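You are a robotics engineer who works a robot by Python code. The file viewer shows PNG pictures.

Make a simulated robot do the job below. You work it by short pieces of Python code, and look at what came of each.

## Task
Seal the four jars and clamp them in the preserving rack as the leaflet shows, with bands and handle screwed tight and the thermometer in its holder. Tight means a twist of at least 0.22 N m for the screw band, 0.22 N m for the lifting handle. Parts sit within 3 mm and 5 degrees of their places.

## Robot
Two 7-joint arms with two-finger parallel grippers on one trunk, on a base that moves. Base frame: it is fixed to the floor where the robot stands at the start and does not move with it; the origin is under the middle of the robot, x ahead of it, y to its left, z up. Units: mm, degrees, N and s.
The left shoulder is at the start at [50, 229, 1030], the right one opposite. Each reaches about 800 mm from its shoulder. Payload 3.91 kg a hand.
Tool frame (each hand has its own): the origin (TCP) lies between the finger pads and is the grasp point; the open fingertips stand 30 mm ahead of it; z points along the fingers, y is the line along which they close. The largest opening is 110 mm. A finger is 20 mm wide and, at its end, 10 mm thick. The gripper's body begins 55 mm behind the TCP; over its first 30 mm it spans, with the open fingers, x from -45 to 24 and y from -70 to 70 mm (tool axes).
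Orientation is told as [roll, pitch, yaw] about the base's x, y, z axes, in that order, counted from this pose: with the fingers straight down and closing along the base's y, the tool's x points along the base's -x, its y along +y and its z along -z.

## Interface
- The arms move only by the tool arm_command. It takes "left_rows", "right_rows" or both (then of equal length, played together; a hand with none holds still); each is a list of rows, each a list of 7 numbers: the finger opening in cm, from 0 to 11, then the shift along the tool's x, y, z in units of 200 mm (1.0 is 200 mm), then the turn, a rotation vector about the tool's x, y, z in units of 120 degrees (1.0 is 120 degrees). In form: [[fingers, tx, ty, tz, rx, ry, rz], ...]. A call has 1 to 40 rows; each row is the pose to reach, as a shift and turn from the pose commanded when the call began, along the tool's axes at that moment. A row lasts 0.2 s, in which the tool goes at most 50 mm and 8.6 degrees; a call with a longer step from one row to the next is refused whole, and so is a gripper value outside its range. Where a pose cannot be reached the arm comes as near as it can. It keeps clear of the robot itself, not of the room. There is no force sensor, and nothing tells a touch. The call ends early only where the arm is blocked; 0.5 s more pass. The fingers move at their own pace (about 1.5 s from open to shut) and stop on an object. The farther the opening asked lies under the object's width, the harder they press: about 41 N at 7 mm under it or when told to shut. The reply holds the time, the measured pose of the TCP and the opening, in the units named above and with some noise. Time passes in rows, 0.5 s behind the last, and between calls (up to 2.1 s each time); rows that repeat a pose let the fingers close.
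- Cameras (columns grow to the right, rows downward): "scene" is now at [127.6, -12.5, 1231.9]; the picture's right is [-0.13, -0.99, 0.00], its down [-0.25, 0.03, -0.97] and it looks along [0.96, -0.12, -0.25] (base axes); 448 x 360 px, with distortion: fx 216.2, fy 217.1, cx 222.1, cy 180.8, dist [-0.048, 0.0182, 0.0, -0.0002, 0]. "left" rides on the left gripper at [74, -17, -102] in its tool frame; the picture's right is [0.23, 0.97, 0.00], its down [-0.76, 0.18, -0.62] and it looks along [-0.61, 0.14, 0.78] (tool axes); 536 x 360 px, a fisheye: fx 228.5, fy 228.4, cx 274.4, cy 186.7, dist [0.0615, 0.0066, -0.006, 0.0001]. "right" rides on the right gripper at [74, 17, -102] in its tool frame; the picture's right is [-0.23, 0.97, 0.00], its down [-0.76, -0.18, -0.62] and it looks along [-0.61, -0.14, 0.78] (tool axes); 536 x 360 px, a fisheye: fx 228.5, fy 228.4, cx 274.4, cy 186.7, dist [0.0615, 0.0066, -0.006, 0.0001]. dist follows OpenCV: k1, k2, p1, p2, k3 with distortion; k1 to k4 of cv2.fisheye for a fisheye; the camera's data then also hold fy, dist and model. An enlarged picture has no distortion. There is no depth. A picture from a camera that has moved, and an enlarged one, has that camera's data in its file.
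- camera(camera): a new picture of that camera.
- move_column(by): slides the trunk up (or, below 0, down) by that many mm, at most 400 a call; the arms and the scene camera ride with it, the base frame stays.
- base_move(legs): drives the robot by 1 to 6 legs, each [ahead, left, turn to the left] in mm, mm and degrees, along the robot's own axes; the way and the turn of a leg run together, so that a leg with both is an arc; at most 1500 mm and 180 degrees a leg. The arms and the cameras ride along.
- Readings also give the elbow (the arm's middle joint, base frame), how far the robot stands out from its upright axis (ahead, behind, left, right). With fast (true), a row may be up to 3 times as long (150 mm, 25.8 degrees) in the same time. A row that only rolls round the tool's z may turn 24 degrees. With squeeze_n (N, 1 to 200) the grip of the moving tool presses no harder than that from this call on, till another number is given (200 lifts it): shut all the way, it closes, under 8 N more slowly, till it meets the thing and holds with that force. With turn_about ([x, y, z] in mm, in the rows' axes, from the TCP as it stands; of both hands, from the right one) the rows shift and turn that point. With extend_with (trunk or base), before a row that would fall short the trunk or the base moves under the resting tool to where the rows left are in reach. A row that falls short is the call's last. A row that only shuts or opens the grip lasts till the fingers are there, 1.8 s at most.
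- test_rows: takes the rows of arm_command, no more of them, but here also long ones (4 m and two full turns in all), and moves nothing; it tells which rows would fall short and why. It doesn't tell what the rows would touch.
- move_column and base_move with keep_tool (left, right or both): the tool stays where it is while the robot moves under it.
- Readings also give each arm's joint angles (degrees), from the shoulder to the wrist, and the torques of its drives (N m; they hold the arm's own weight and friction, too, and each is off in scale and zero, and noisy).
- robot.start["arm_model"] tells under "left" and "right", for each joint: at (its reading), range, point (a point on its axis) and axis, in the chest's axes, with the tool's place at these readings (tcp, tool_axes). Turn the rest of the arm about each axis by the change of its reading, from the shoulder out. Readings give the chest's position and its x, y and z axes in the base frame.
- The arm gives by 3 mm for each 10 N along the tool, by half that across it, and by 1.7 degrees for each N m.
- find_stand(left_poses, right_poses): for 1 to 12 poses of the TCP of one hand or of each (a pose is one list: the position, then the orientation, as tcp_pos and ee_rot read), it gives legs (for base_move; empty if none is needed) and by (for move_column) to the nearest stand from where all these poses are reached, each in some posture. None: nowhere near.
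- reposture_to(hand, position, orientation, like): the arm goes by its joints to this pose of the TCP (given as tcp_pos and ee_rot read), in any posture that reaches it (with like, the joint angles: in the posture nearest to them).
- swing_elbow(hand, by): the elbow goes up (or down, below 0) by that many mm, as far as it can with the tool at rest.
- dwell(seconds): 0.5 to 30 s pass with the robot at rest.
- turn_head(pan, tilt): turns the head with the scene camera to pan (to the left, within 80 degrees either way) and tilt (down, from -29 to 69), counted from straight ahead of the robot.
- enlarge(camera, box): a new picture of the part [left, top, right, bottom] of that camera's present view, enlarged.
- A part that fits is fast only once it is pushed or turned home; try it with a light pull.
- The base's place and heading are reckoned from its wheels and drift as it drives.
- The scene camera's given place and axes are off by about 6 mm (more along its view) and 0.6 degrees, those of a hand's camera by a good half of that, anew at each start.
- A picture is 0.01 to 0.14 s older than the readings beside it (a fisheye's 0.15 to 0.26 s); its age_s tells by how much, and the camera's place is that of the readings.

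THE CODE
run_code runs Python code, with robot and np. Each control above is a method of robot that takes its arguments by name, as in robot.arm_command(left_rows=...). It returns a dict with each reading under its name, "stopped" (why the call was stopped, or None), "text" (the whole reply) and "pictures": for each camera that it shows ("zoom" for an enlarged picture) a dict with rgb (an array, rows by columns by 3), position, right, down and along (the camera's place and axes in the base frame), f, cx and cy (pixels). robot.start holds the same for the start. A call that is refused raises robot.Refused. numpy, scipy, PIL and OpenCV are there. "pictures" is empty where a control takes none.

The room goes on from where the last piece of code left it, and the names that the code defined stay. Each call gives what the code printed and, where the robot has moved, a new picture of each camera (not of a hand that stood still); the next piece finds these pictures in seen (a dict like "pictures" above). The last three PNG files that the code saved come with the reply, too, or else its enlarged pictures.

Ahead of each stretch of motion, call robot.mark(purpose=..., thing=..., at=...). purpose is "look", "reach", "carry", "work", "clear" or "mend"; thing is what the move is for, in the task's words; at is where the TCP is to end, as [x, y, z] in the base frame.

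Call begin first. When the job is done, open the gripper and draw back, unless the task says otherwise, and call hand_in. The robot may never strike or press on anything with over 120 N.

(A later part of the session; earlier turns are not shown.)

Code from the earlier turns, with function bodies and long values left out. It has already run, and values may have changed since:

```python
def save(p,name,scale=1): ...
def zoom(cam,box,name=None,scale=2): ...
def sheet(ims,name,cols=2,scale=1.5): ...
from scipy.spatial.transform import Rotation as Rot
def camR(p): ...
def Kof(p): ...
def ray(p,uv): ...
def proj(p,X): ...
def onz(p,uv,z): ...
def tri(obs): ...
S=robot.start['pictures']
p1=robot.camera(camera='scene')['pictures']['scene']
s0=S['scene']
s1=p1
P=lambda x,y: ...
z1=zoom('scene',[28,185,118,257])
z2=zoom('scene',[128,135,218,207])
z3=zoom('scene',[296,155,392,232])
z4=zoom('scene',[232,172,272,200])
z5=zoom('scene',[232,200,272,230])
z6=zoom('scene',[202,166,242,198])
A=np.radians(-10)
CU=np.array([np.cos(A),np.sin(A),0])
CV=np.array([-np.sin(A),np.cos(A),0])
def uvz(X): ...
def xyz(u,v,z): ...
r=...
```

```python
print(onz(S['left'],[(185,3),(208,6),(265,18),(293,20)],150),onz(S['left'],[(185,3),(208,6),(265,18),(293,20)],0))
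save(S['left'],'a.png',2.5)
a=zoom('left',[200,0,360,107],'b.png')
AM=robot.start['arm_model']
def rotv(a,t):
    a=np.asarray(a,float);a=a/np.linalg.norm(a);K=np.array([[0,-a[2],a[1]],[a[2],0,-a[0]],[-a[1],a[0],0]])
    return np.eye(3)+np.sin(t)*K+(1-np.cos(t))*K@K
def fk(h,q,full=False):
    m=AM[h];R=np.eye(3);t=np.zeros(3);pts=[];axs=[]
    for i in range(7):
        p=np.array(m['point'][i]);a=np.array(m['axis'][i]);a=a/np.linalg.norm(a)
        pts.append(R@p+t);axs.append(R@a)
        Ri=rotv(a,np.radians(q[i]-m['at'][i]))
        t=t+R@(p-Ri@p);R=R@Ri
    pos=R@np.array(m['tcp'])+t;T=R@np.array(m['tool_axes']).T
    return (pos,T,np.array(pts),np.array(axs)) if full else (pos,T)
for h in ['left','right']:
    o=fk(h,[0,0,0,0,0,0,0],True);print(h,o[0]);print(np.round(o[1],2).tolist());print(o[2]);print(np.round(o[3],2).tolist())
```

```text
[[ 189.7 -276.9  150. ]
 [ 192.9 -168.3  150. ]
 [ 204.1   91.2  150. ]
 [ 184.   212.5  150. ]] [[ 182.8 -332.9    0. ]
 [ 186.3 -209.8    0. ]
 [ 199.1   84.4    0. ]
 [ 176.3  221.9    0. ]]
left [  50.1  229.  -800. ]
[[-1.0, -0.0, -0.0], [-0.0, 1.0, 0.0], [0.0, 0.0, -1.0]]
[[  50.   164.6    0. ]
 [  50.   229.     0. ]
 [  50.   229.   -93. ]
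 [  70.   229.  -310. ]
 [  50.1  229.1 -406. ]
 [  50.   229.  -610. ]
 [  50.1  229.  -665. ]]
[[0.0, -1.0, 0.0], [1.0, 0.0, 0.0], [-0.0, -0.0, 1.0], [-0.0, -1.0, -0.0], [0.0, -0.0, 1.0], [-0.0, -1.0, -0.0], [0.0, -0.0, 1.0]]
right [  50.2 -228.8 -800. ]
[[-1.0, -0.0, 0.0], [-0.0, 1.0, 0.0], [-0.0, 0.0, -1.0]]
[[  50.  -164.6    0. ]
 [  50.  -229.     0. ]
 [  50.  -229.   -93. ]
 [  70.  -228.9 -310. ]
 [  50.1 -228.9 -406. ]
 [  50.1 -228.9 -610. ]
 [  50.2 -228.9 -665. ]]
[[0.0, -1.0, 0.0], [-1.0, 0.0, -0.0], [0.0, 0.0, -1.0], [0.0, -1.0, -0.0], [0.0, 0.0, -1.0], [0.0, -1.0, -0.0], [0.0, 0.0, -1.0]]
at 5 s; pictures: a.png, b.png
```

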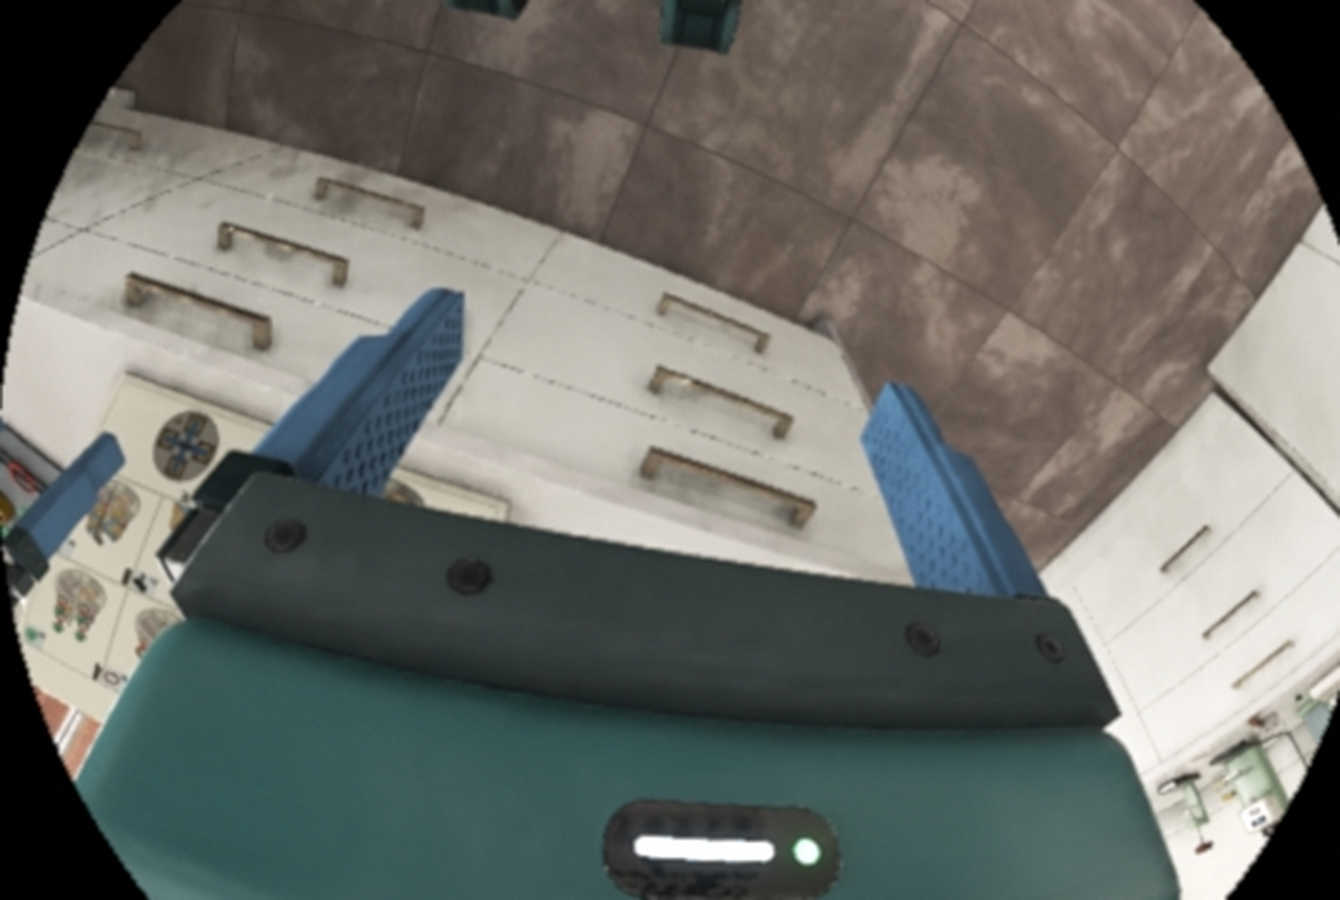

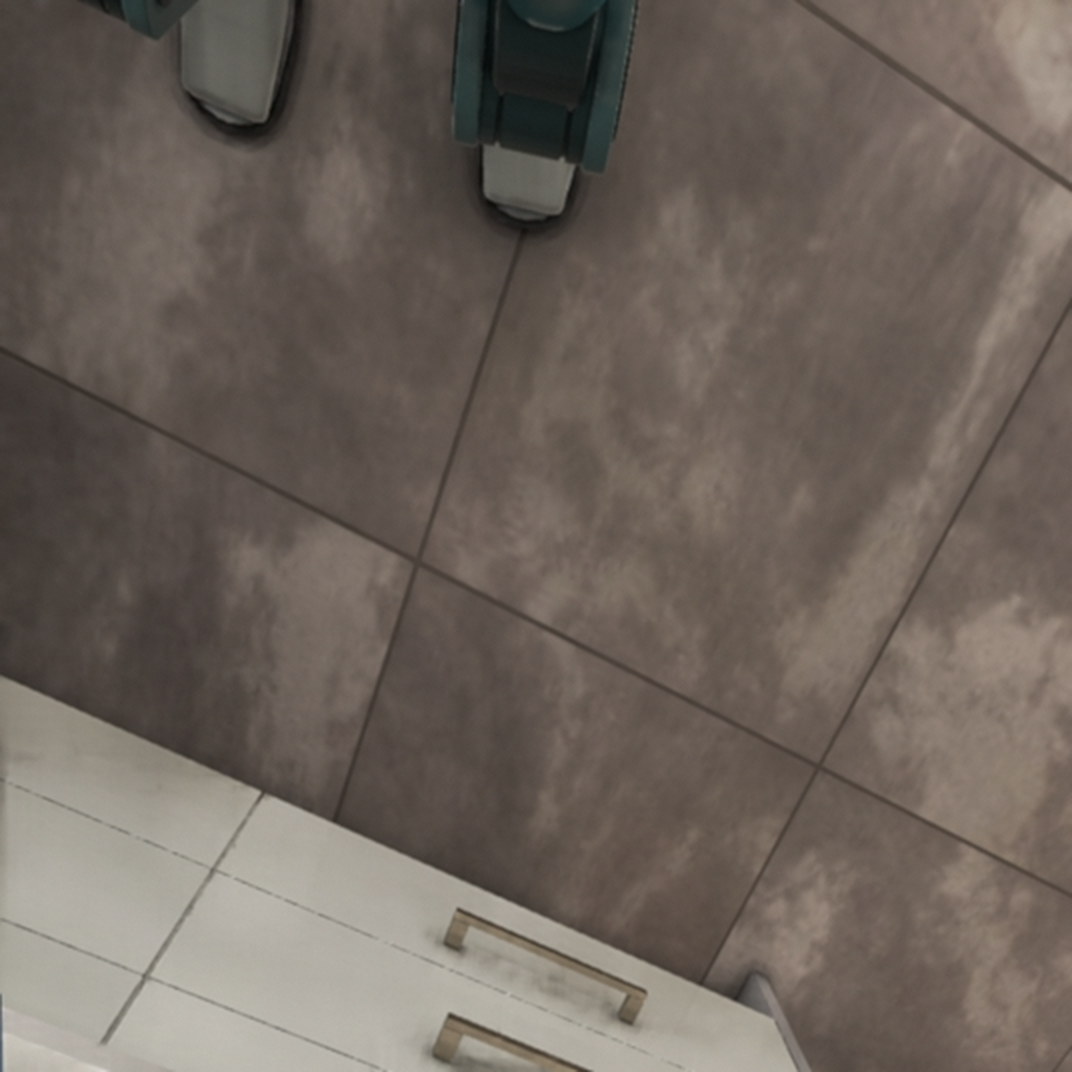

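```python
def st(**k):
    r=robot.find_stand(**k)
    if r['legs'] is None: return None
    L=np.array(r['legs']).reshape(-1,3)
    return (uvz(np.array([L[:,0].sum(),L[:,1].sum(),0]))[:2], L[:,2].sum()+10, r['by'])
for u in [950,1000,1050,1100,1150,1200,1250,1300]:
    pos=list(xyz(u,-500,940))
    print(u,st(left_poses=[pos+[0,0,-10]]),st(right_poses=[pos+[0,0,-10]]))
for u in [850,900,950,1000]:
    print('both',u,st(left_poses=[list(xyz(u,-300,940))+[0,0,-10]],right_poses=[list(xyz(u,-700,940))+[0,0,-10]]))
for u in [1100,1150,1200,1250,1300]:
    pos=list(xyz(u,88,1040))
    print(u,st(left_poses=[pos+[0,0,-10]]),st(right_poses=[pos+[0,0,-10]]))
```

```text
950 (array([ 251.9, -564.8]), np.float64(-50.0), -100.0) (array([ 238.9, -491. ]), np.float64(70.0), -100.0)
1000 (array([ 251.9, -564.8]), np.float64(-80.0), -100.0) (array([ 238.9, -491. ]), np.float64(70.0), -100.0)
1050 (array([ 251.9, -564.8]), np.float64(-80.0), -100.0) (array([ 251.9, -564.8]), np.float64(70.0), -100.0)
1100 None None
1150 None None
1200 None None
1250 None None
1300 None None
both 850 (array([ 251.9, -564.8]), np.float64(-5.0), -100.0)
both 900 None
both 950 None
both 1000 None
1100 None None
1150 None None
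1200 None None
1250 None None
1300 None None
at 5 s; pictures: scene
```

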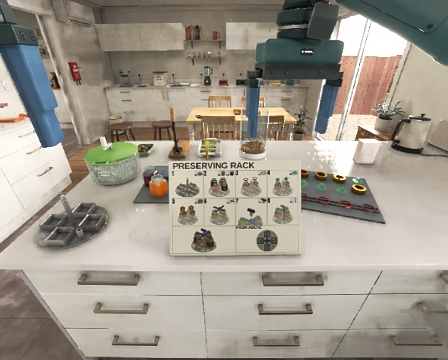

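```python
robot.mark(purpose='look',thing='room between the legs and the counter',at=[440,-181,1370])
r=robot.turn_head(pan=0,tilt=69)
p2=robot.camera(camera='scene')['pictures']['scene']
print({k:v for k,v in p2.items() if k!='rgb'})
save(p2,'a.png',3)
```

```text
{'position': array([  87.5,   -0.1, 1394.4]), 'right': array([-0., -1.,  0.]), 'down': array([-0.9,  0. , -0.4]), 'along': array([ 0.4, -0. , -0.9]), 'f': 216.2, 'cx': 222.1, 'cy': 180.8, 'fy': 217.1, 'dist': array([-0.,  0.,  0., -0.,  0.]), 'model': 'radial', 'age_s': 0.017}
at 6 s; pictures: scene, a.png
```

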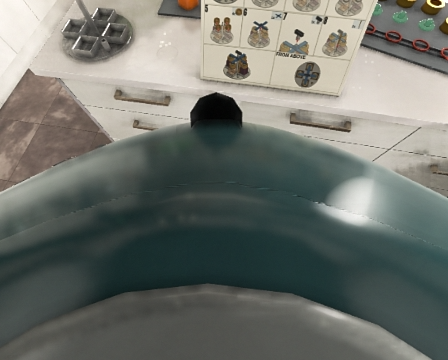

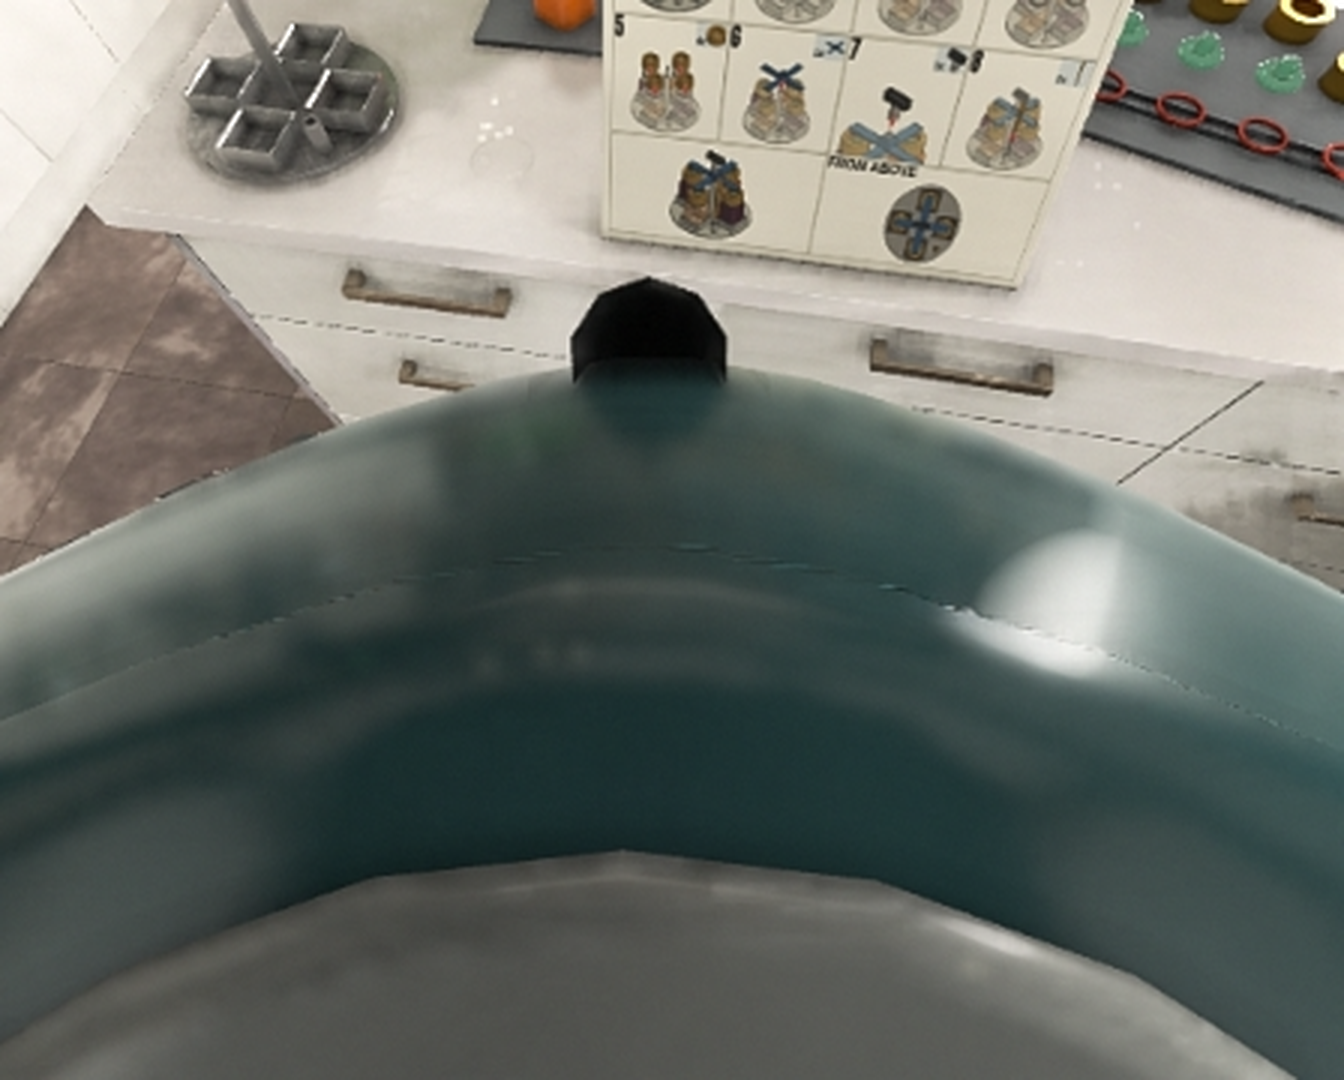

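```python
Q=lambda x,y,s=2:((x+.5)/s-.5,(y+.5)/s-.5)
print(a['rgb'].shape)
print('toes',onz(a,[Q(525,222),Q(482,190),Q(575,190),Q(235,127),Q(182,80),Q(280,90)],20))
for z in [400,500,600]:
    print('knee',z,onz(a,[Q(455,140),Q(605,170),Q(635,20),Q(155,38)],z).tolist())
    print('knee0',z,onz(S['left'],[Q(662,43,2.5),Q(730,52,2.5),Q(518,20,2.5)],z).round().tolist())
# drawer handles
h1=tri([(s0,P(1110,932)),(s1,P(970,852)),(p2,P(1050,390))]);print('handle',uvz(h1[0]),h1[1])
h1=tri([(s0,P(146,888)),(s1,P(235,850)),(p2,P(343,293))]);print('handle',uvz(h1[0]),h1[1])
h1=tri([(s0,P(185,1040)),(s1,P(282,936)),(p2,P(399,380))]);print('handle',uvz(h1[0]),h1[1])
print('corner',uvz(onz(p2,P(86,205),900)))
```

```text
(536, 536, 3)
toes [[  92.8  133.    20. ]
 [  81.6   90.5   20. ]
 [  62.6  171.4   20. ]
 [  92.7 -128.3   20. ]
 [  74.9 -175.4   20. ]
 [  61.5  -92.7   20. ]]
knee 400 [[103.39156001472517, 81.07349127717987, 400.0], [94.2572918602927, 180.70905644256342, 400.0], [25.99562267065852, 180.09372562159092, 400.0], [102.65577283934374, -112.85293820708122, 400.0]]
knee0 400 [[209.0, 100.0, 400.0], [200.0, 193.0, 400.0], [210.0, -102.0, 400.0]]
knee 500 [[115.72695865481052, 86.49237836359569, 500.0], [107.40912490817502, 177.22236923818699, 499.9999999999999], [45.24878474871906, 176.66203759677944, 499.9999999999999], [115.05693722624544, -90.10061981173968, 500.0]]
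knee0 500 [[213.0, 105.0, 500.0], [205.0, 187.0, 500.0], [214.0, -74.0, 500.0]]
knee 600 [[128.06235729489586, 91.91126545001151, 600.0], [120.56095795605732, 173.73568203381058, 600.0], [64.50194682677963, 173.23034957196796, 600.0], [127.45810161314714, -67.34830141639813, 600.0]]
knee0 600 [[217.0, 110.0, 600.0], [209.0, 181.0, 600.0], [217.0, -46.0, 600.0]]
handle [ 571.1 -334.5  793.4] [0.6, 0.2, 0.7]
handle [556.  478.9 811.5] [1.4, 2.8, 4.1]
handle [557.1 479.6 640.5] [1.7, 2.7, 4.4]
corner [549.6 726.2 900. ]
at 6 s; pictures: none, as the robot has not moved
```

```python
ST={}
def upd(r):
    for k,v in r.items():
        if k not in('pictures','text'): ST[k]=v
    return r
upd(r)
def leg_to(u,v,hd):
    x,y,h=ST['robot x, y, heading']
    T=xyz(u,v,0)[:2]-[x,y];th=np.radians((hd-10)-h);c,s=np.cos(np.radians(h)),np.sin(np.radians(h))
    d=np.array([c*T[0]+s*T[1],-s*T[0]+c*T[1]])
    if abs(th)>1e-4:
        V=np.array([[np.sin(th),-(1-np.cos(th))],[1-np.cos(th),np.sin(th)]])/th
        d=np.linalg.solve(V,d)
    return [float(d[0]),float(d[1]),float(np.degrees(th))]
def where():
    x,y,h=ST['robot x, y, heading'];return uvz([x,y,0])[:2],round(h+10,1)
L=leg_to(250,400,30);print(L)
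robot.mark(purpose='reach',thing='jars',at=[790,490,1370])
upd(robot.turn_head(pan=-35,tilt=33))
r=upd(robot.base_move(legs=[L]))
print(r['text'],where())
p3=robot.camera(camera='scene')['pictures']['scene']
save(p3,'a.png',3)
```

```text
[373.90892424305196, 288.008128185475, 20.3]
time: 10.7
left_tcp_pos: [563.5, 614.1, 1417.6]
left_ee_rot: [-0.1, 0.1, 20.6]
left_width: 110.0
left_joint angles: [138.7, 38.5, -86.1, 97.5, -43.9, 115.4, -108.5]
left_joint torques: [9.42, -1.67, 3.75, -3.49, 0.03, 0.18, 0.04]
left_elbow: [383.1, 810.2, 1466.0]
right_tcp_pos: [800.4, 339.6, 1370.8]
right_ee_rot: [0.0, 0.2, 20.5]
right_width: 110.1
right_joint angles: [124.0, 34.4, -86.4, 81.9, 116.7, -115.5, 54.5]
right_joint torques: [11.15, -0.99, 4.74, -3.01, 0.12, 0.1, 0.17]
right_elbow: [714.9, 88.1, 1423.4]
trunk travel left (down, up): [-493.0, 10.0]
robot x, y, heading: [321.9, 358.8, 20.6]
stands out: [489.0, 295.0, 469.0, 452.0]
chest position: [323.8, 353.4, 1273.9]
chest axes: [[0.9366, 0.3505, -0.001], [-0.3505, 0.9366, -0.0002], [0.0009, 0.0006, 1.0]]
head pan, tilt: [-35.1, 33.0] (array([254.7, 409.2]), 30.6)
at 11 s; pictures: scene, right, left, a.png
```

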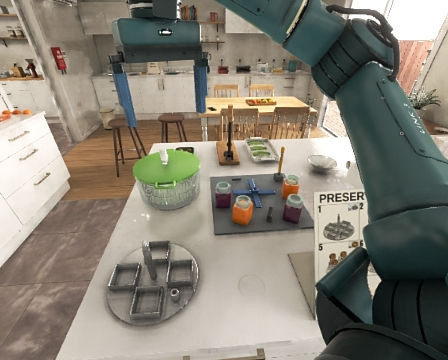

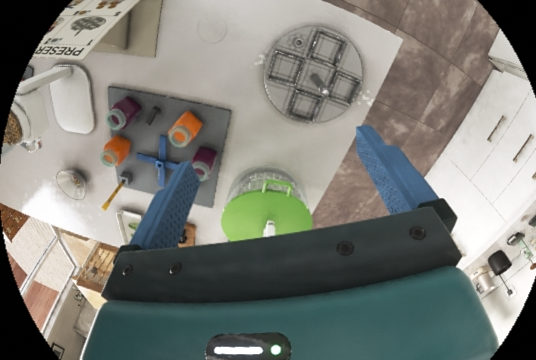

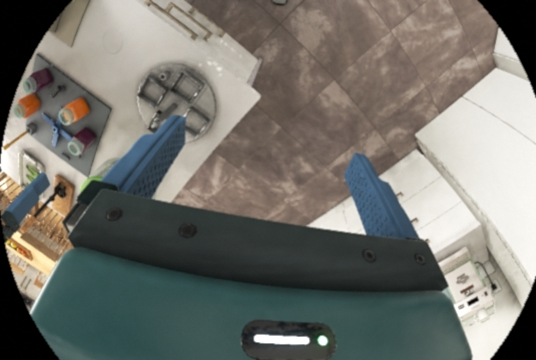

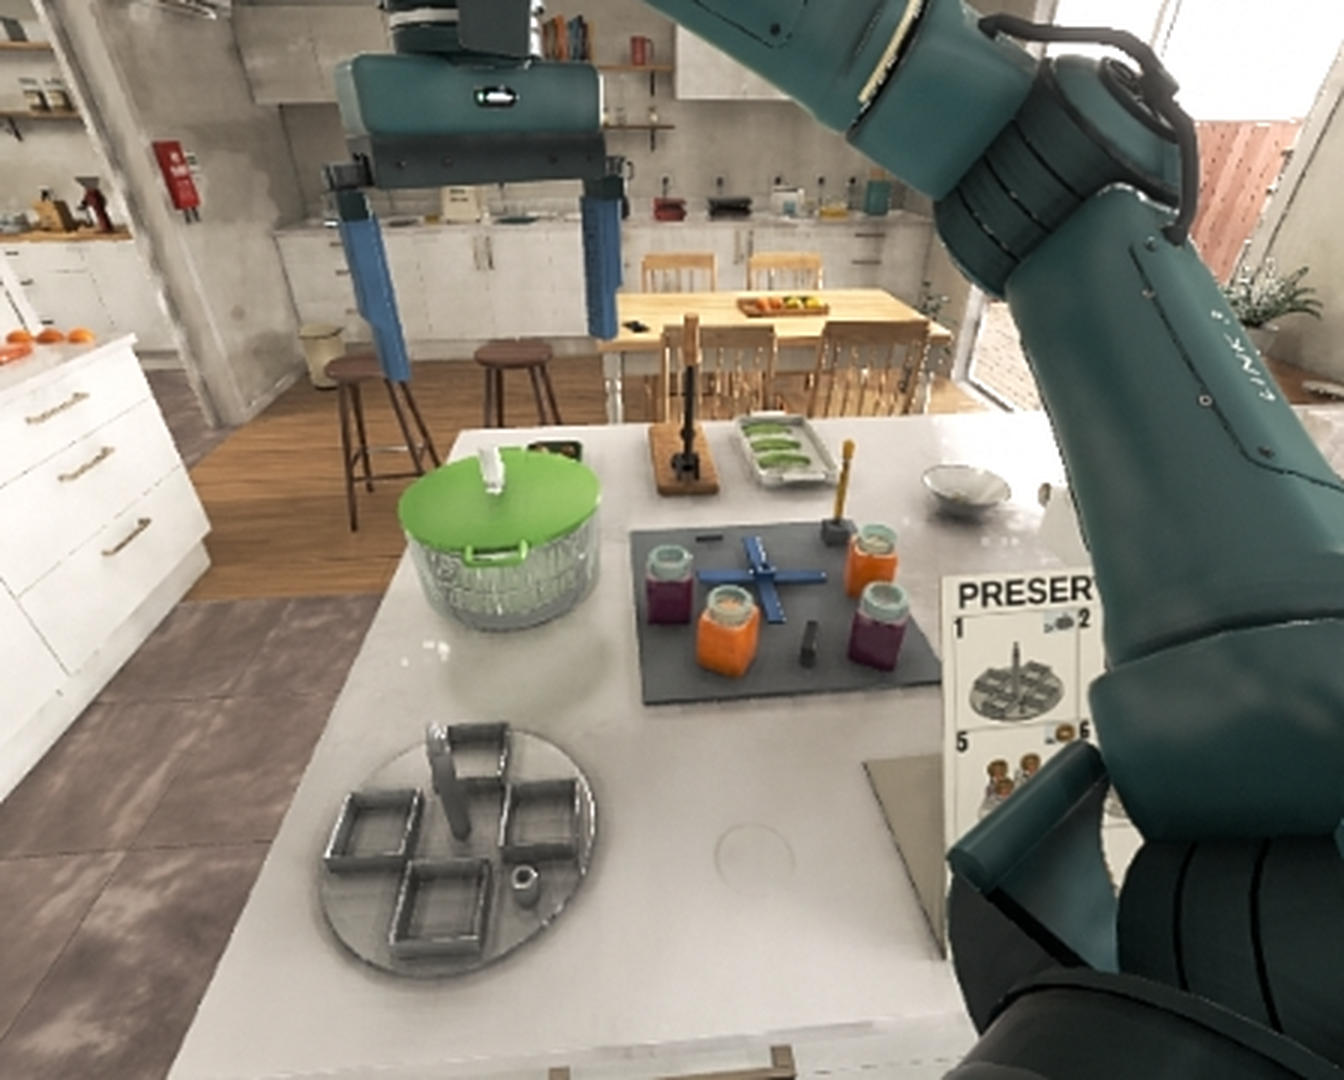

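```python
V={}
V['s_mat']=zoom('scene',[208,142,308,238]);V['s_rack']=zoom('scene',[100,232,208,330])
V['r_mat']=zoom('right',[95,80,235,215]);V['r_rack']=zoom('right',[258,20,372,128])
V['l_rack']=zoom('left',[128,55,224,145]);V['l_mat']=zoom('left',[0,50,115,180])
sheet([V['s_mat'],V['s_rack']],'a.png',scale=2)
sheet([V['r_mat'],V['r_rack']],'b.png',scale=1.6)
sheet([V['l_mat'],V['l_rack']],'c.png',scale=1.6)
for k,v in V.items(): print(k,v['rgb'].shape,v['f'],v['cx'],v['cy'],v['position'])
```

```text
s_mat (358, 448, 3) 803.0 88.9 144.7 [ 442.9  340.8 1443.3]
s_rack (358, 448, 3) 763.0 470.3 -180.5 [ 442.9  340.8 1443.3]
r_mat (536, 536, 3) 632.3 646.3 412.6 [ 725.4  329.5 1471.7]
r_rack (536, 536, 3) 827.7 82.4 752.9 [ 725.4  329.5 1471.7]
l_rack (536, 536, 3) 922.1 743.9 688.8 [ 500.1  572.2 1518.3]
l_mat (536, 536, 3) 253.9 544.5 544.5 [ 500.1  572.2 1518.3]
at 11 s; pictures: a.png, b.png, c.png
```

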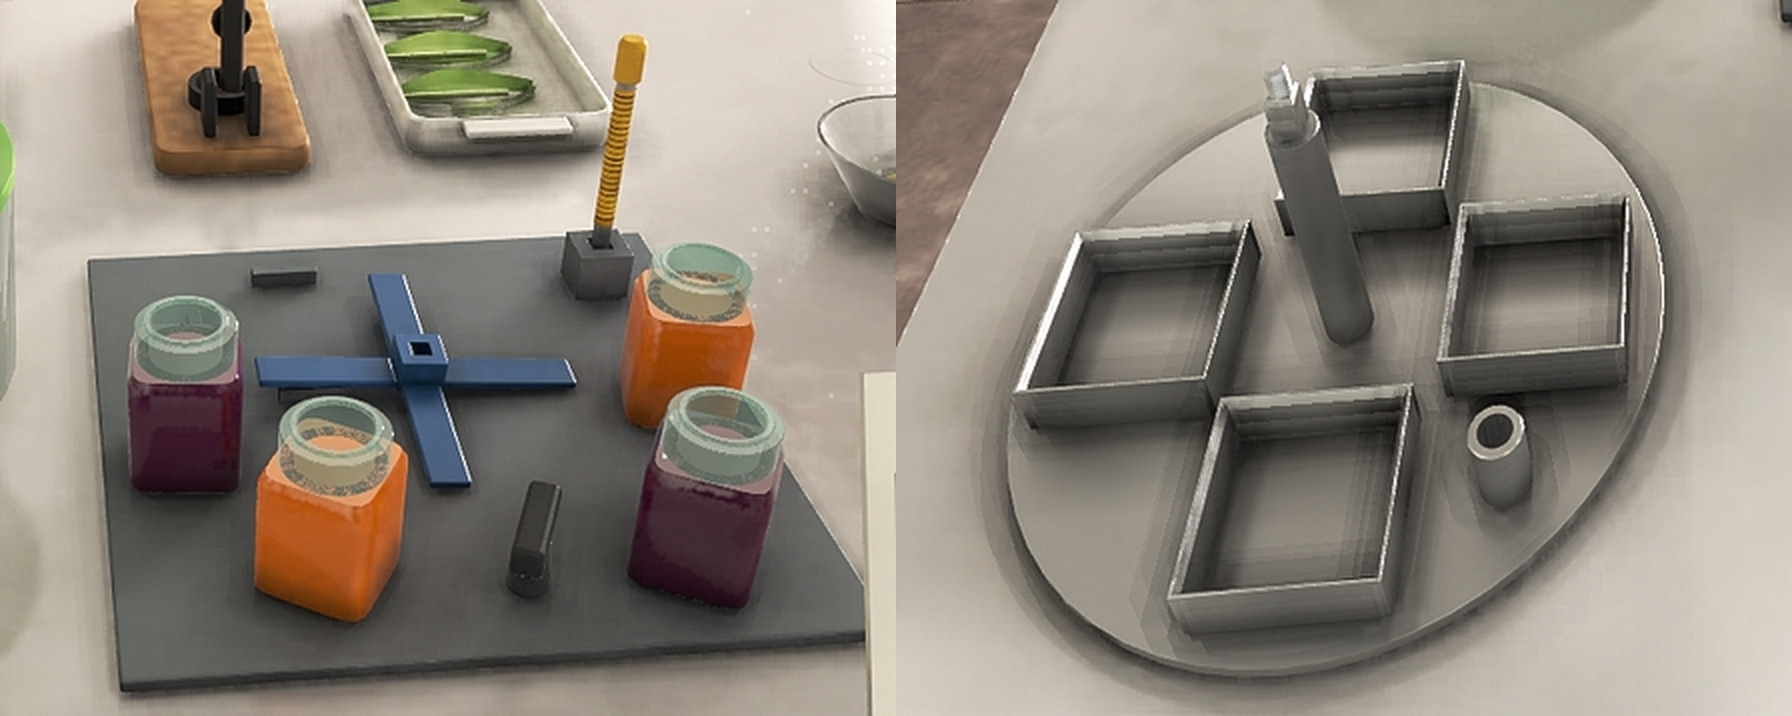

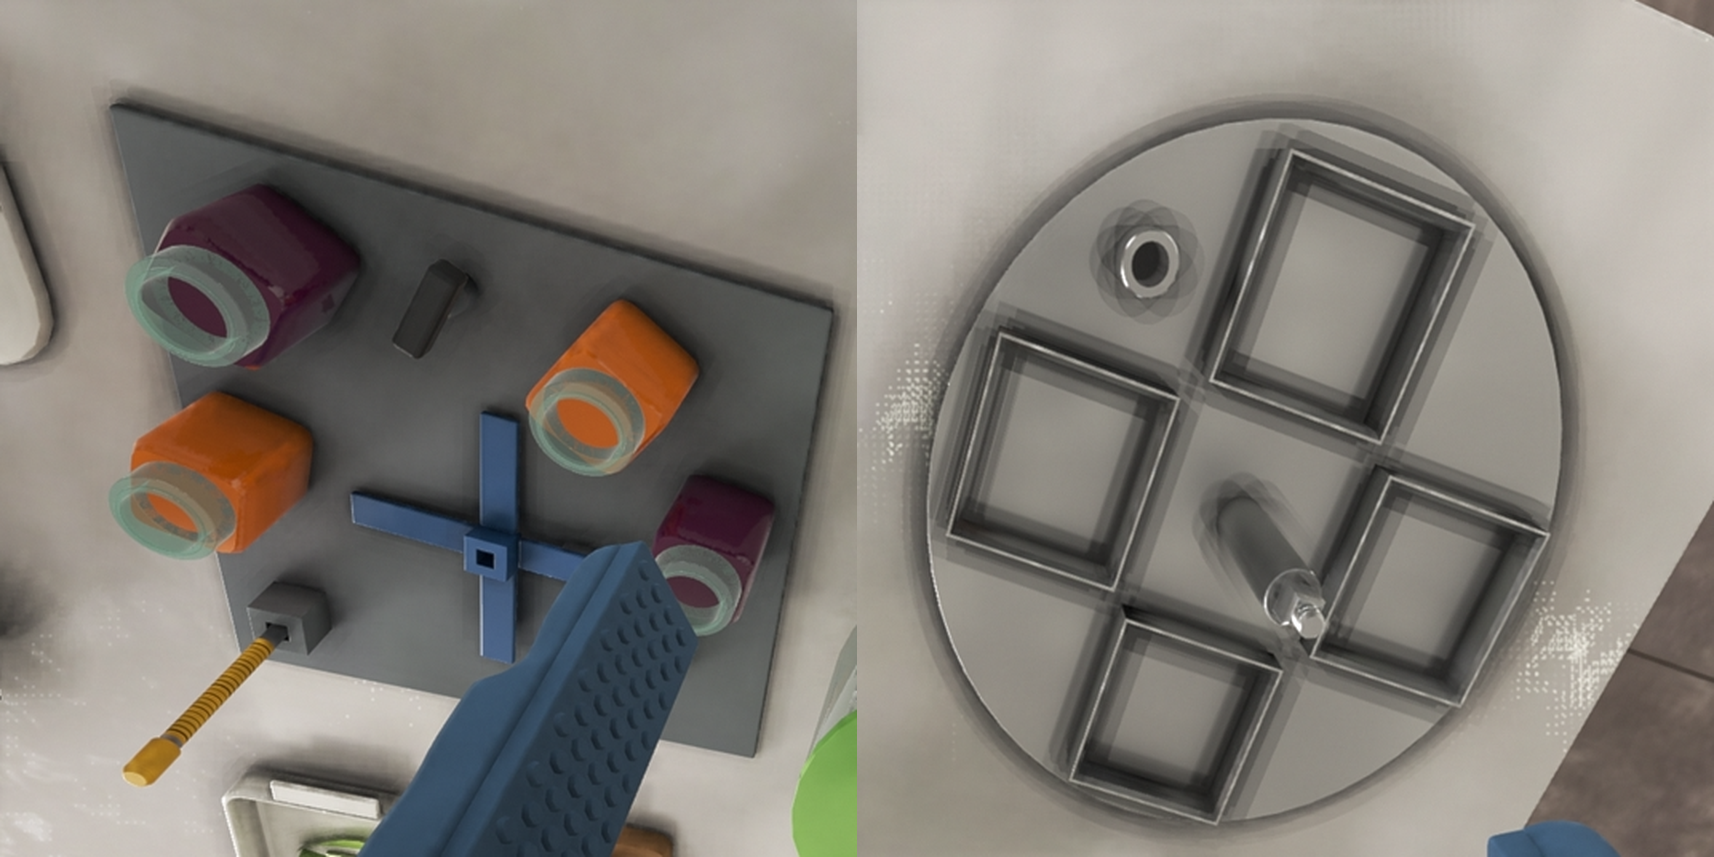

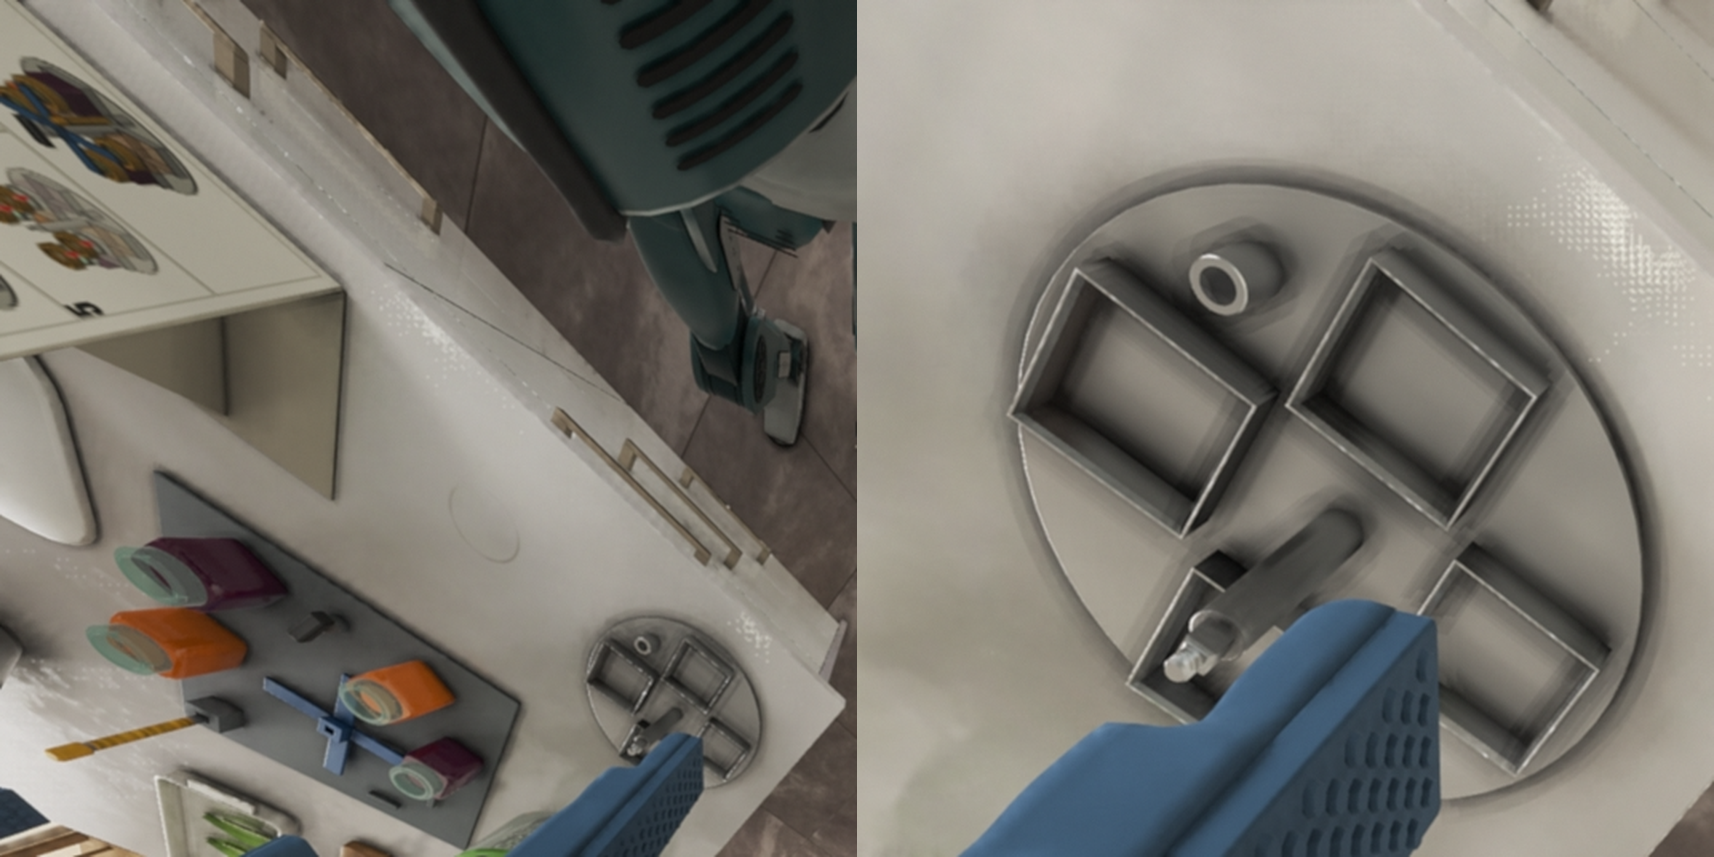

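```python
sR=lambda x,y:(V['s_rack'],Q(x-896,y,2));rR=lambda x,y:(V['r_rack'],Q(x-857,y,1.6));lR=lambda x,y:(V['l_rack'],Q(x-857,y,1.6))
sM=lambda x,y:(V['s_mat'],Q(x,y,2));rM=lambda x,y:(V['r_mat'],Q(x,y,1.6));lM=lambda x,y:(V['l_mat'],Q(x,y,1.6))
def T(n,*o):
    X,e=tri(o);print(n,uvz(X),e);return X
T('N nr',sR(1384,579),rR(1292,150),lR(1376,264));T('N nl',sR(1170,598),rR(1473,226),lR(1535,397));T('N fl',sR(1222,397),rR(1379,441),lR(1447,527));T('N fr',sR(1413,387),rR(1211,381),lR(1288,405))
T('R nr',sR(1623,346),rR(1000,333),lR(1077,269));T('R nl',sR(1439,359),rR(1177,397),lR(1256,406));T('R fl',sR(1459,205),rR(1113,589),lR(1182,536));T('R fr',sR(1628,198),rR(949,535),lR(1009,413))
T('L nl',sR(1014,396),rR(1546,536),lR(1598,670));T('L fl',sR(1080,233),rR(1460,703),lR(1517,771));T('F fr',sR(1464,62),rR(1071,777),lR(1128,683))
T('holder',sR(1497,431),rR(1149,263),lR(1219,283));T('posttop',sR(1277,70),rR(1310,622),lR(1179,668))
T('O1 top',sM(336,425),rM(584,426),lM(370,701));T('P2 top',sM(727,416),rM(183,310),lM(155,576));T('O2 top',sM(703,264),rM(163,516),lM(127,651));T('P1 top',sM(186,319),rM(696,597),lM(412,780))
T('hub',sM(420,348),rM(485,559));T('thermo top',sM(632,38),rM(137,776),lM(49,753));T('thermo base',sM(600,243),rM(277,631))
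T('handle top',sM(535,518),rM(425,308),lM(308,626));T('mat',sM(120,684),rM(833,309),lM(522,700))
T('O1 bottom corner',sM(355,622),rM(622,300));T('cross tip',sM(450,485),rM(499,415));T('cross tip',sM(573,371),rM(353,508))
print('leaflet base',uvz(onz(V['l_mat'],[Q(345,290,1.6),Q(333,497,1.6)],900)))
print('edge',uvz(onz(V['l_mat'],[Q(845,703,1.6)],900)),uvz(onz(seen['right'],[(403,37),(335,3)],900)))
a=zoom('left',[0,0,140,140]);b=zoom('left',[396,0,536,140]);c=zoom('right',[0,0,140,140]);d=zoom('right',[396,0,536,140])
sheet([a,b,c,d],'a.png',scale=1.3)
```

```text
N nr [628.2 540.6 925.5] [6.1, 2.2, 4.3]
N nl [627.4 605.8 926.8] [5.4, 2.1, 4.6]
N fl [692.6 605.9 927.3] [5.7, 1.7, 5.1]
N fr [693.8 540.6 925.1] [4.9, 2.4, 3.9]
R nr [702.4 466.1 926.7] [4.5, 1.6, 3.9]
R nl [701.9 531.8 926.8] [5.1, 1.4, 4.4]
R fl [767.7 532.6 926.3] [4.5, 1.5, 4.3]
R fr [768.7 466.6 924.2] [3.6, 2.3, 3.2]
L nl [702.3 681.2 923.5] [5.1, 2.3, 4.2]
L fl [766.6 680.6 924.5] [6.6, 3.1, 5.3]
F fr [842.6 541.4 924.8] [5.1, 2.3, 3.8]
holder [668.3 506.6 935.8] [5.1, 1.8, 4.6]
posttop [ 734.6  573.6 1046. ] [4.9, 2.6, 3.6]
O1 top [943.6 296.9 989.7] [6.8, 1.5, 7.8]
P2 top [939.4 114.6 989.7] [4.6, 1.9, 6.1]
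O2 top [1070.7   79.5  987.4] [5.5, 1.5, 6.7]
P1 top [1029.8  359.9  994.8] [6.2, 4.8, 6.8]
hub [1093.   221.6  931.4] [0.7, 0.7]
thermo top [1189.3   91.  1067.8] [2.2, 2.7, 4.9]
thermo base [1194.    88.6  932.1] [0.4, 0.4]
handle top [926.6 202.8 946. ] [4.2, 0.9, 5.0]
mat [881.  399.4 898.2] [6.5, 2.3, 8.1]
O1 bottom corner [909.1 288.4 908.9] [0.7, 0.7]
cross tip [1000.3  223.3  910.8] [0.5, 0.5]
cross tip [1098.3  130.6  906.3] [1.4, 1.4]
leaflet base [[591.2 177.1 900. ]
 [778.2 182.6 900. ]]
edge [547.4 744.6 900. ] [[552.9 744.3 900. ]
 [553.4 557.8 900. ]]
at 11 s; pictures: a.png
```

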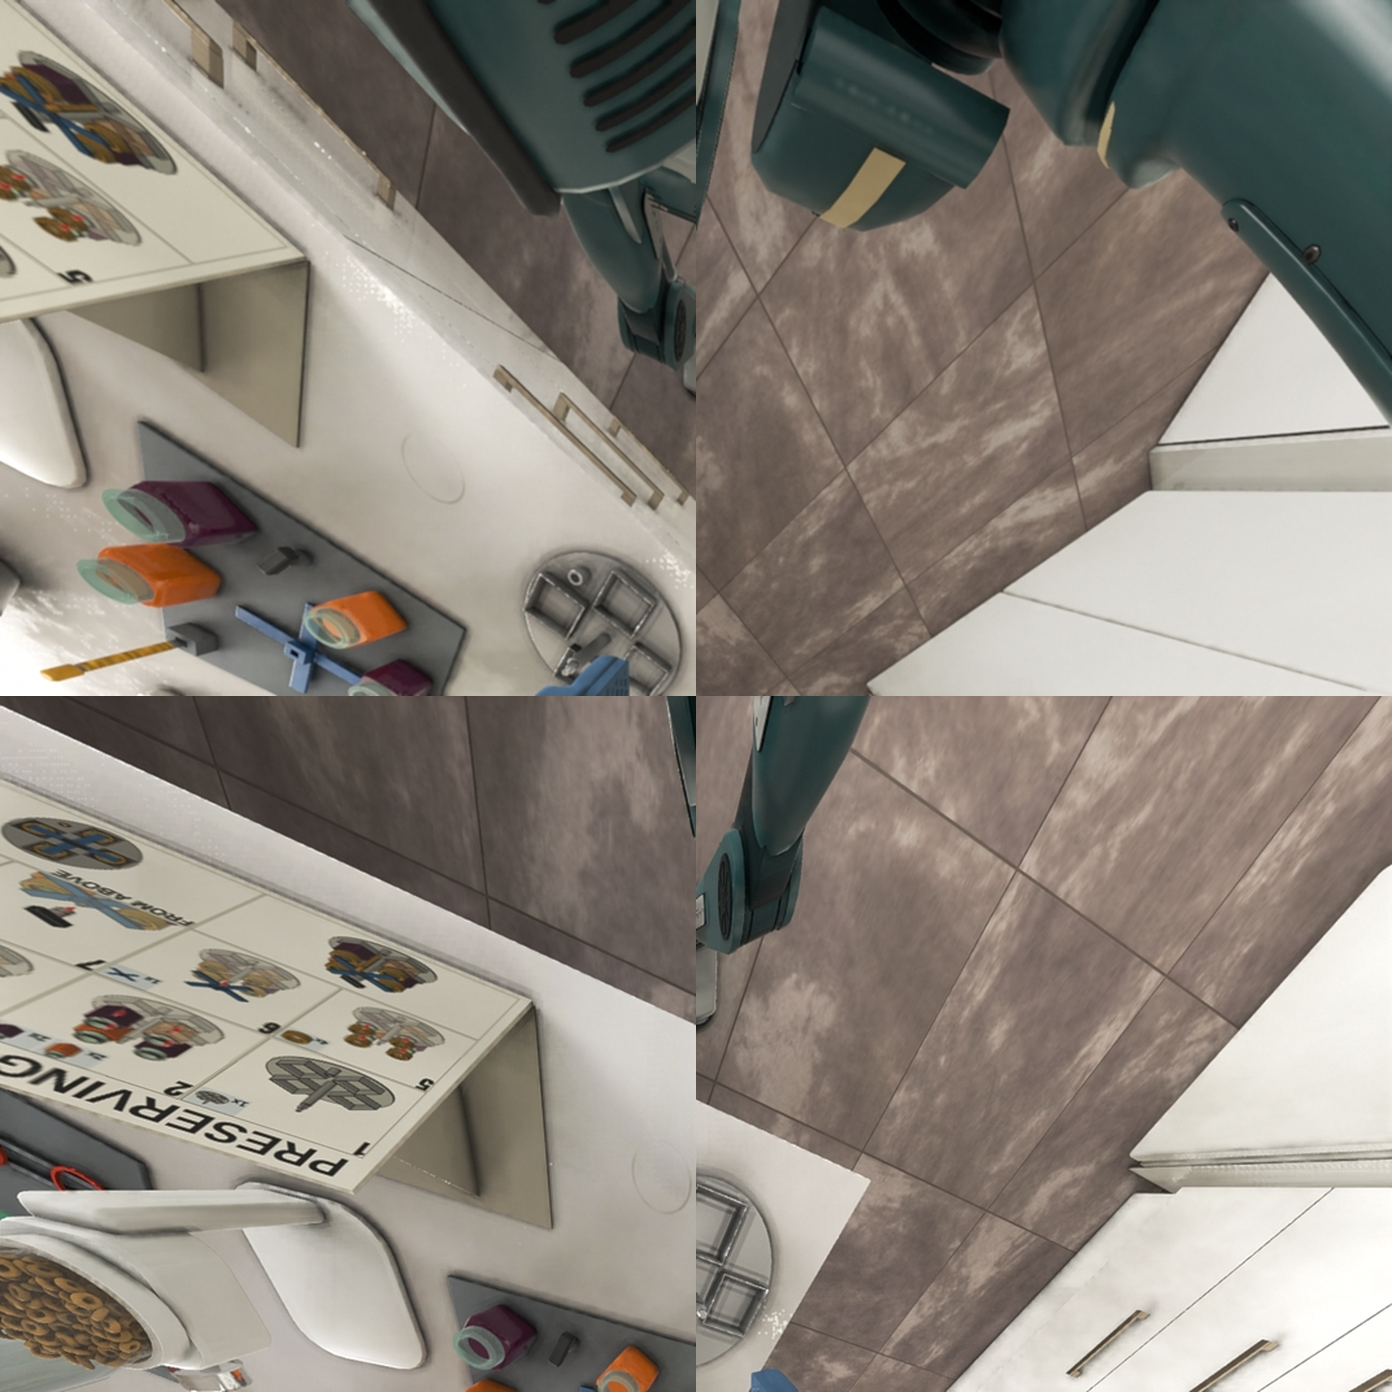

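```python
def body(X):
    c=np.array(ST['chest position']);Ax=np.array(ST['chest axes']);Y=(np.asarray(X)-[c[0],c[1],0])@Ax.T;return Y
for z in [500,600,700]:
    X=onz(V['l_mat'],[Q(695,380,1.6),Q(690,335,1.6),Q(735,400,1.6)],z);print('knee',z,uvz(X).round().tolist(),body(X).round().tolist())
for z in [700,800,900]:
    X=onz(V['l_mat'],[Q(628,235,1.6),Q(660,290,1.6)],z);print('thigh',z,uvz(X).round().tolist(),body(X).round().tolist())
for z in [1000,1100,1200]:
    X=onz(V['l_mat'],[Q(600,238,1.6),Q(500,130,1.6)],z);print('torso',z,uvz(X).round().tolist(),body(X).round().tolist())
X,e=tri([(a,Q(620,330,1.3)),(d,Q(790-696,925-696,1.3))]);print(X,e)
Rz=lambda t:rotv([0,0,1],np.radians(t))
R0=np.diag([-1.,1,-1])
def Rrpy(rpy): return Rot.from_euler('xyz',rpy,degrees=True).as_matrix()@R0
def rpyR(R): return Rot.from_matrix(R@R0.T).as_euler('xyz',degrees=True)
def RY(yaw,tilt=0):
    # yaw in counter frame; tilt>0: fingers lean away from the camera side (forward)
    return Rz(yaw-10)@rotv([0,1,0],-np.radians(tilt))@R0
def pose(h='right'): return np.array(ST[h+'_tcp_pos'],float),Rrpy(ST[h+'_ee_rot'])
def yawof(R):
    y=R[:,1];return np.degrees(np.arctan2(-y[0],y[1]))+10
for h in ['left','right']:
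    p,R=pose(h);c=seen[h]
    print(h,R.T@(c['position']-p),np.round(R.T@camR(c),4).tolist())
    t,Tm=fk(h,ST[h+'_joint angles']);Ax=np.array(ST['chest axes']).T
    print(Ax@t+ST['chest position']-p)
# dispenser
print(uvz(onz(s1,[P(723,327),P(808,327),P(760,455)],1250)))
print(uvz(onz(c_:=c,[(70,185)],900)), uvz(onz(seen['right'],[(92,128),(88,72),(60,120)],905)))
e=zoom('right',[0,60,100,200],'a.png')
```

```text
knee 500 [[437.0, 293.0, 500.0], [400.0, 265.0, 500.0], [410.0, 352.0, 500.0]] [[97.0, -187.0, 500.0], [52.0, -193.0, 500.0], [105.0, -123.0, 500.0]]
knee 600 [[432.0, 328.0, 600.0], [400.0, 303.0, 600.0], [409.0, 381.0, 600.0]] [[111.0, -154.0, 600.0], [70.0, -160.0, 600.0], [118.0, -97.0, 600.0]]
knee 700 [[428.0, 363.0, 700.0], [399.0, 341.0, 700.0], [407.0, 411.0, 700.0]] [[125.0, -122.0, 700.0], [89.0, -127.0, 700.0], [131.0, -71.0, 700.0]]
thigh 700 [[383.0, 254.0, 700.0], [393.0, 298.0, 700.0]] [[31.0, -193.0, 700.0], [62.0, -161.0, 700.0]]
thigh 800 [[384.0, 303.0, 800.0], [393.0, 341.0, 800.0]] [[57.0, -152.0, 800.0], [84.0, -124.0, 800.0]]
thigh 900 [[385.0, 351.0, 900.0], [393.0, 384.0, 900.0]] [[82.0, -111.0, 900.0], [106.0, -86.0, 900.0]]
torso 1000 [[402.0, 385.0, 1000.0], [407.0, 321.0, 1000.0]] [[114.0, -90.0, 1000.0], [85.0, -147.0, 1000.0]]
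torso 1100 [[400.0, 436.0, 1100.0], [404.0, 385.0, 1100.0]] [[138.0, -45.0, 1100.0], [115.0, -91.0, 1100.0]]
torso 1200 [[399.0, 488.0, 1200.0], [401.0, 448.0, 1200.0]] [[163.0, -0.0, 1200.0], [145.0, -35.0, 1200.0]]
[ 522.9  416.7 1020.2] [42.8, 42.8]
left [  74.3  -17.1 -100.5] [[0.2276, -0.7613, -0.6071], [0.9738, 0.1772, 0.1431], [-0.0014, -0.6237, 0.7816]]
[-0.6 -0.6  0.5]
right [  74.1   16.8 -100.6] [[-0.226, -0.7612, -0.6078], [0.9742, -0.1761, -0.1417], [0.0008, -0.6242, 0.7813]]
[-1.2 -1.1 -0.2]
[[1103.8  -77.2 1250. ]
 [1106.5 -203.  1250. ]
 [ 611.   -69.8 1250. ]]
[1332.9 -213.4  900. ] [[1034.1  -32.7  905. ]
 [ 854.2  -30.9  905. ]
 [1031.1 -174.3  905. ]]
at 11 s; pictures: a.png
```

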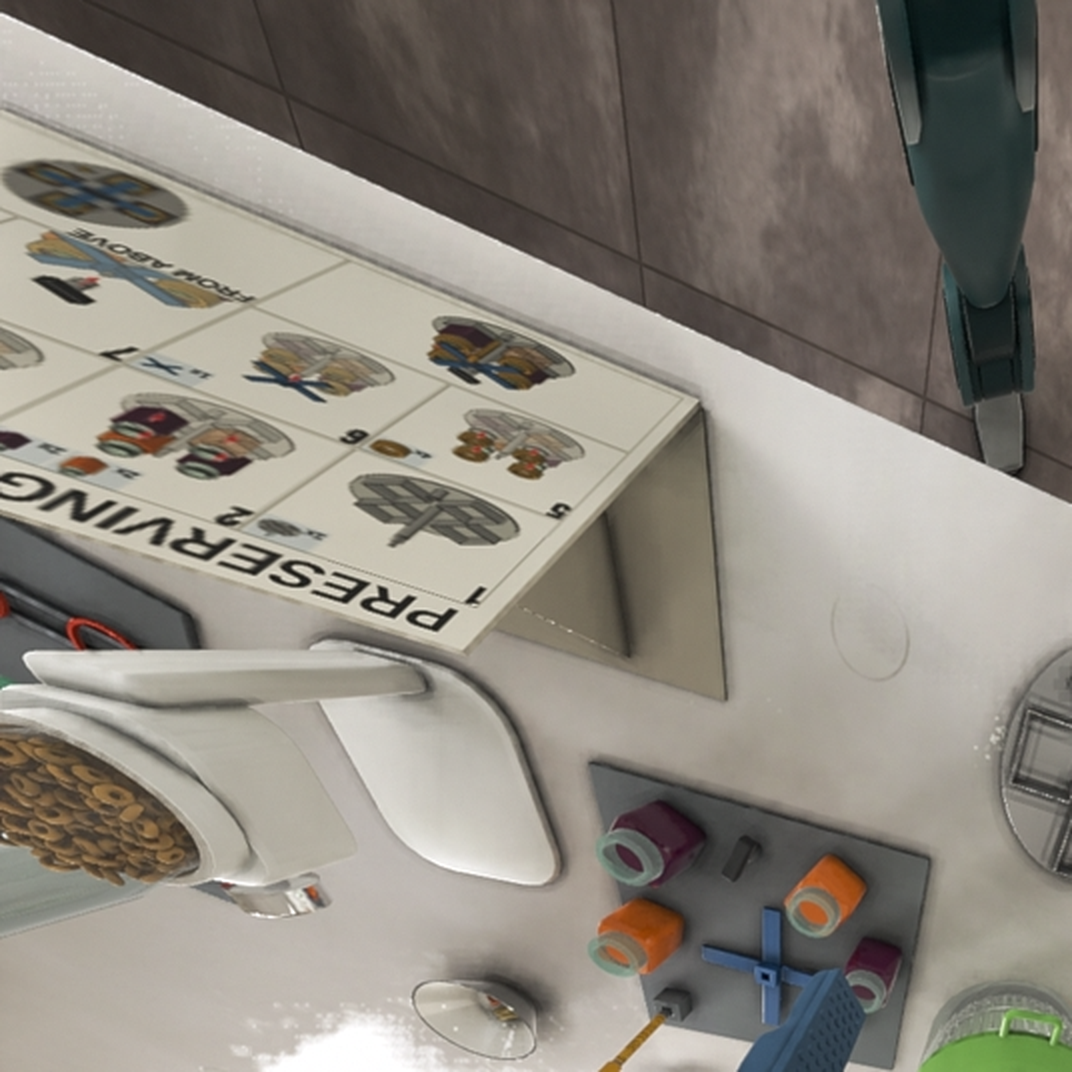

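```python
L=leg_to(305,325,48);print(L)
robot.mark(purpose='reach',thing='jars',at=list(xyz(733,532,1370)))
r=upd(robot.base_move(legs=[L]))
print(r['text'],where())
upd(robot.turn_head(pan=-30,tilt=38))
```

```text
[-14.495111807306179, -97.42328357241206, 17.4]
time: 13.5
left_tcp_pos: [564.8, 613.3, 1418.5]
left_ee_rot: [0.0, 0.0, 19.8]
left_width: 110.0
left_joint angles: [138.7, 38.5, -86.1, 97.6, -43.9, 115.4, -108.5]
left_joint torques: [8.7, -1.18, 3.42, -3.65, -0.01, 0.14, -0.01]
left_elbow: [389.4, 812.2, 1467.2]
right_tcp_pos: [797.0, 336.3, 1369.3]
right_ee_rot: [0.1, 0.1, 19.9]
right_width: 110.1
right_joint angles: [124.0, 34.5, -86.3, 81.9, 116.7, -115.5, 54.5]
right_joint torques: [11.08, -1.5, 4.42, -3.03, 0.07, 0.1, 0.08]
right_elbow: [709.6, 85.3, 1421.1]
trunk travel left (down, up): [-493.0, 10.0]
robot x, y, heading: [320.2, 356.7, 20.0]
stands out: [487.0, 295.0, 469.0, 453.0]
chest position: [321.9, 357.7, 1272.4]
chest axes: [[0.9412, 0.3379, 0.0004], [-0.3379, 0.9412, 0.0003], [-0.0003, -0.0004, 1.0]]
head pan, tilt: [-35.1, 32.9]
stopped in leg 1: the robot was blocked; the commanded pose is now the measured one (array([253.4, 406.9]), 30.0)
at 15 s; pictures: scene, right
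```

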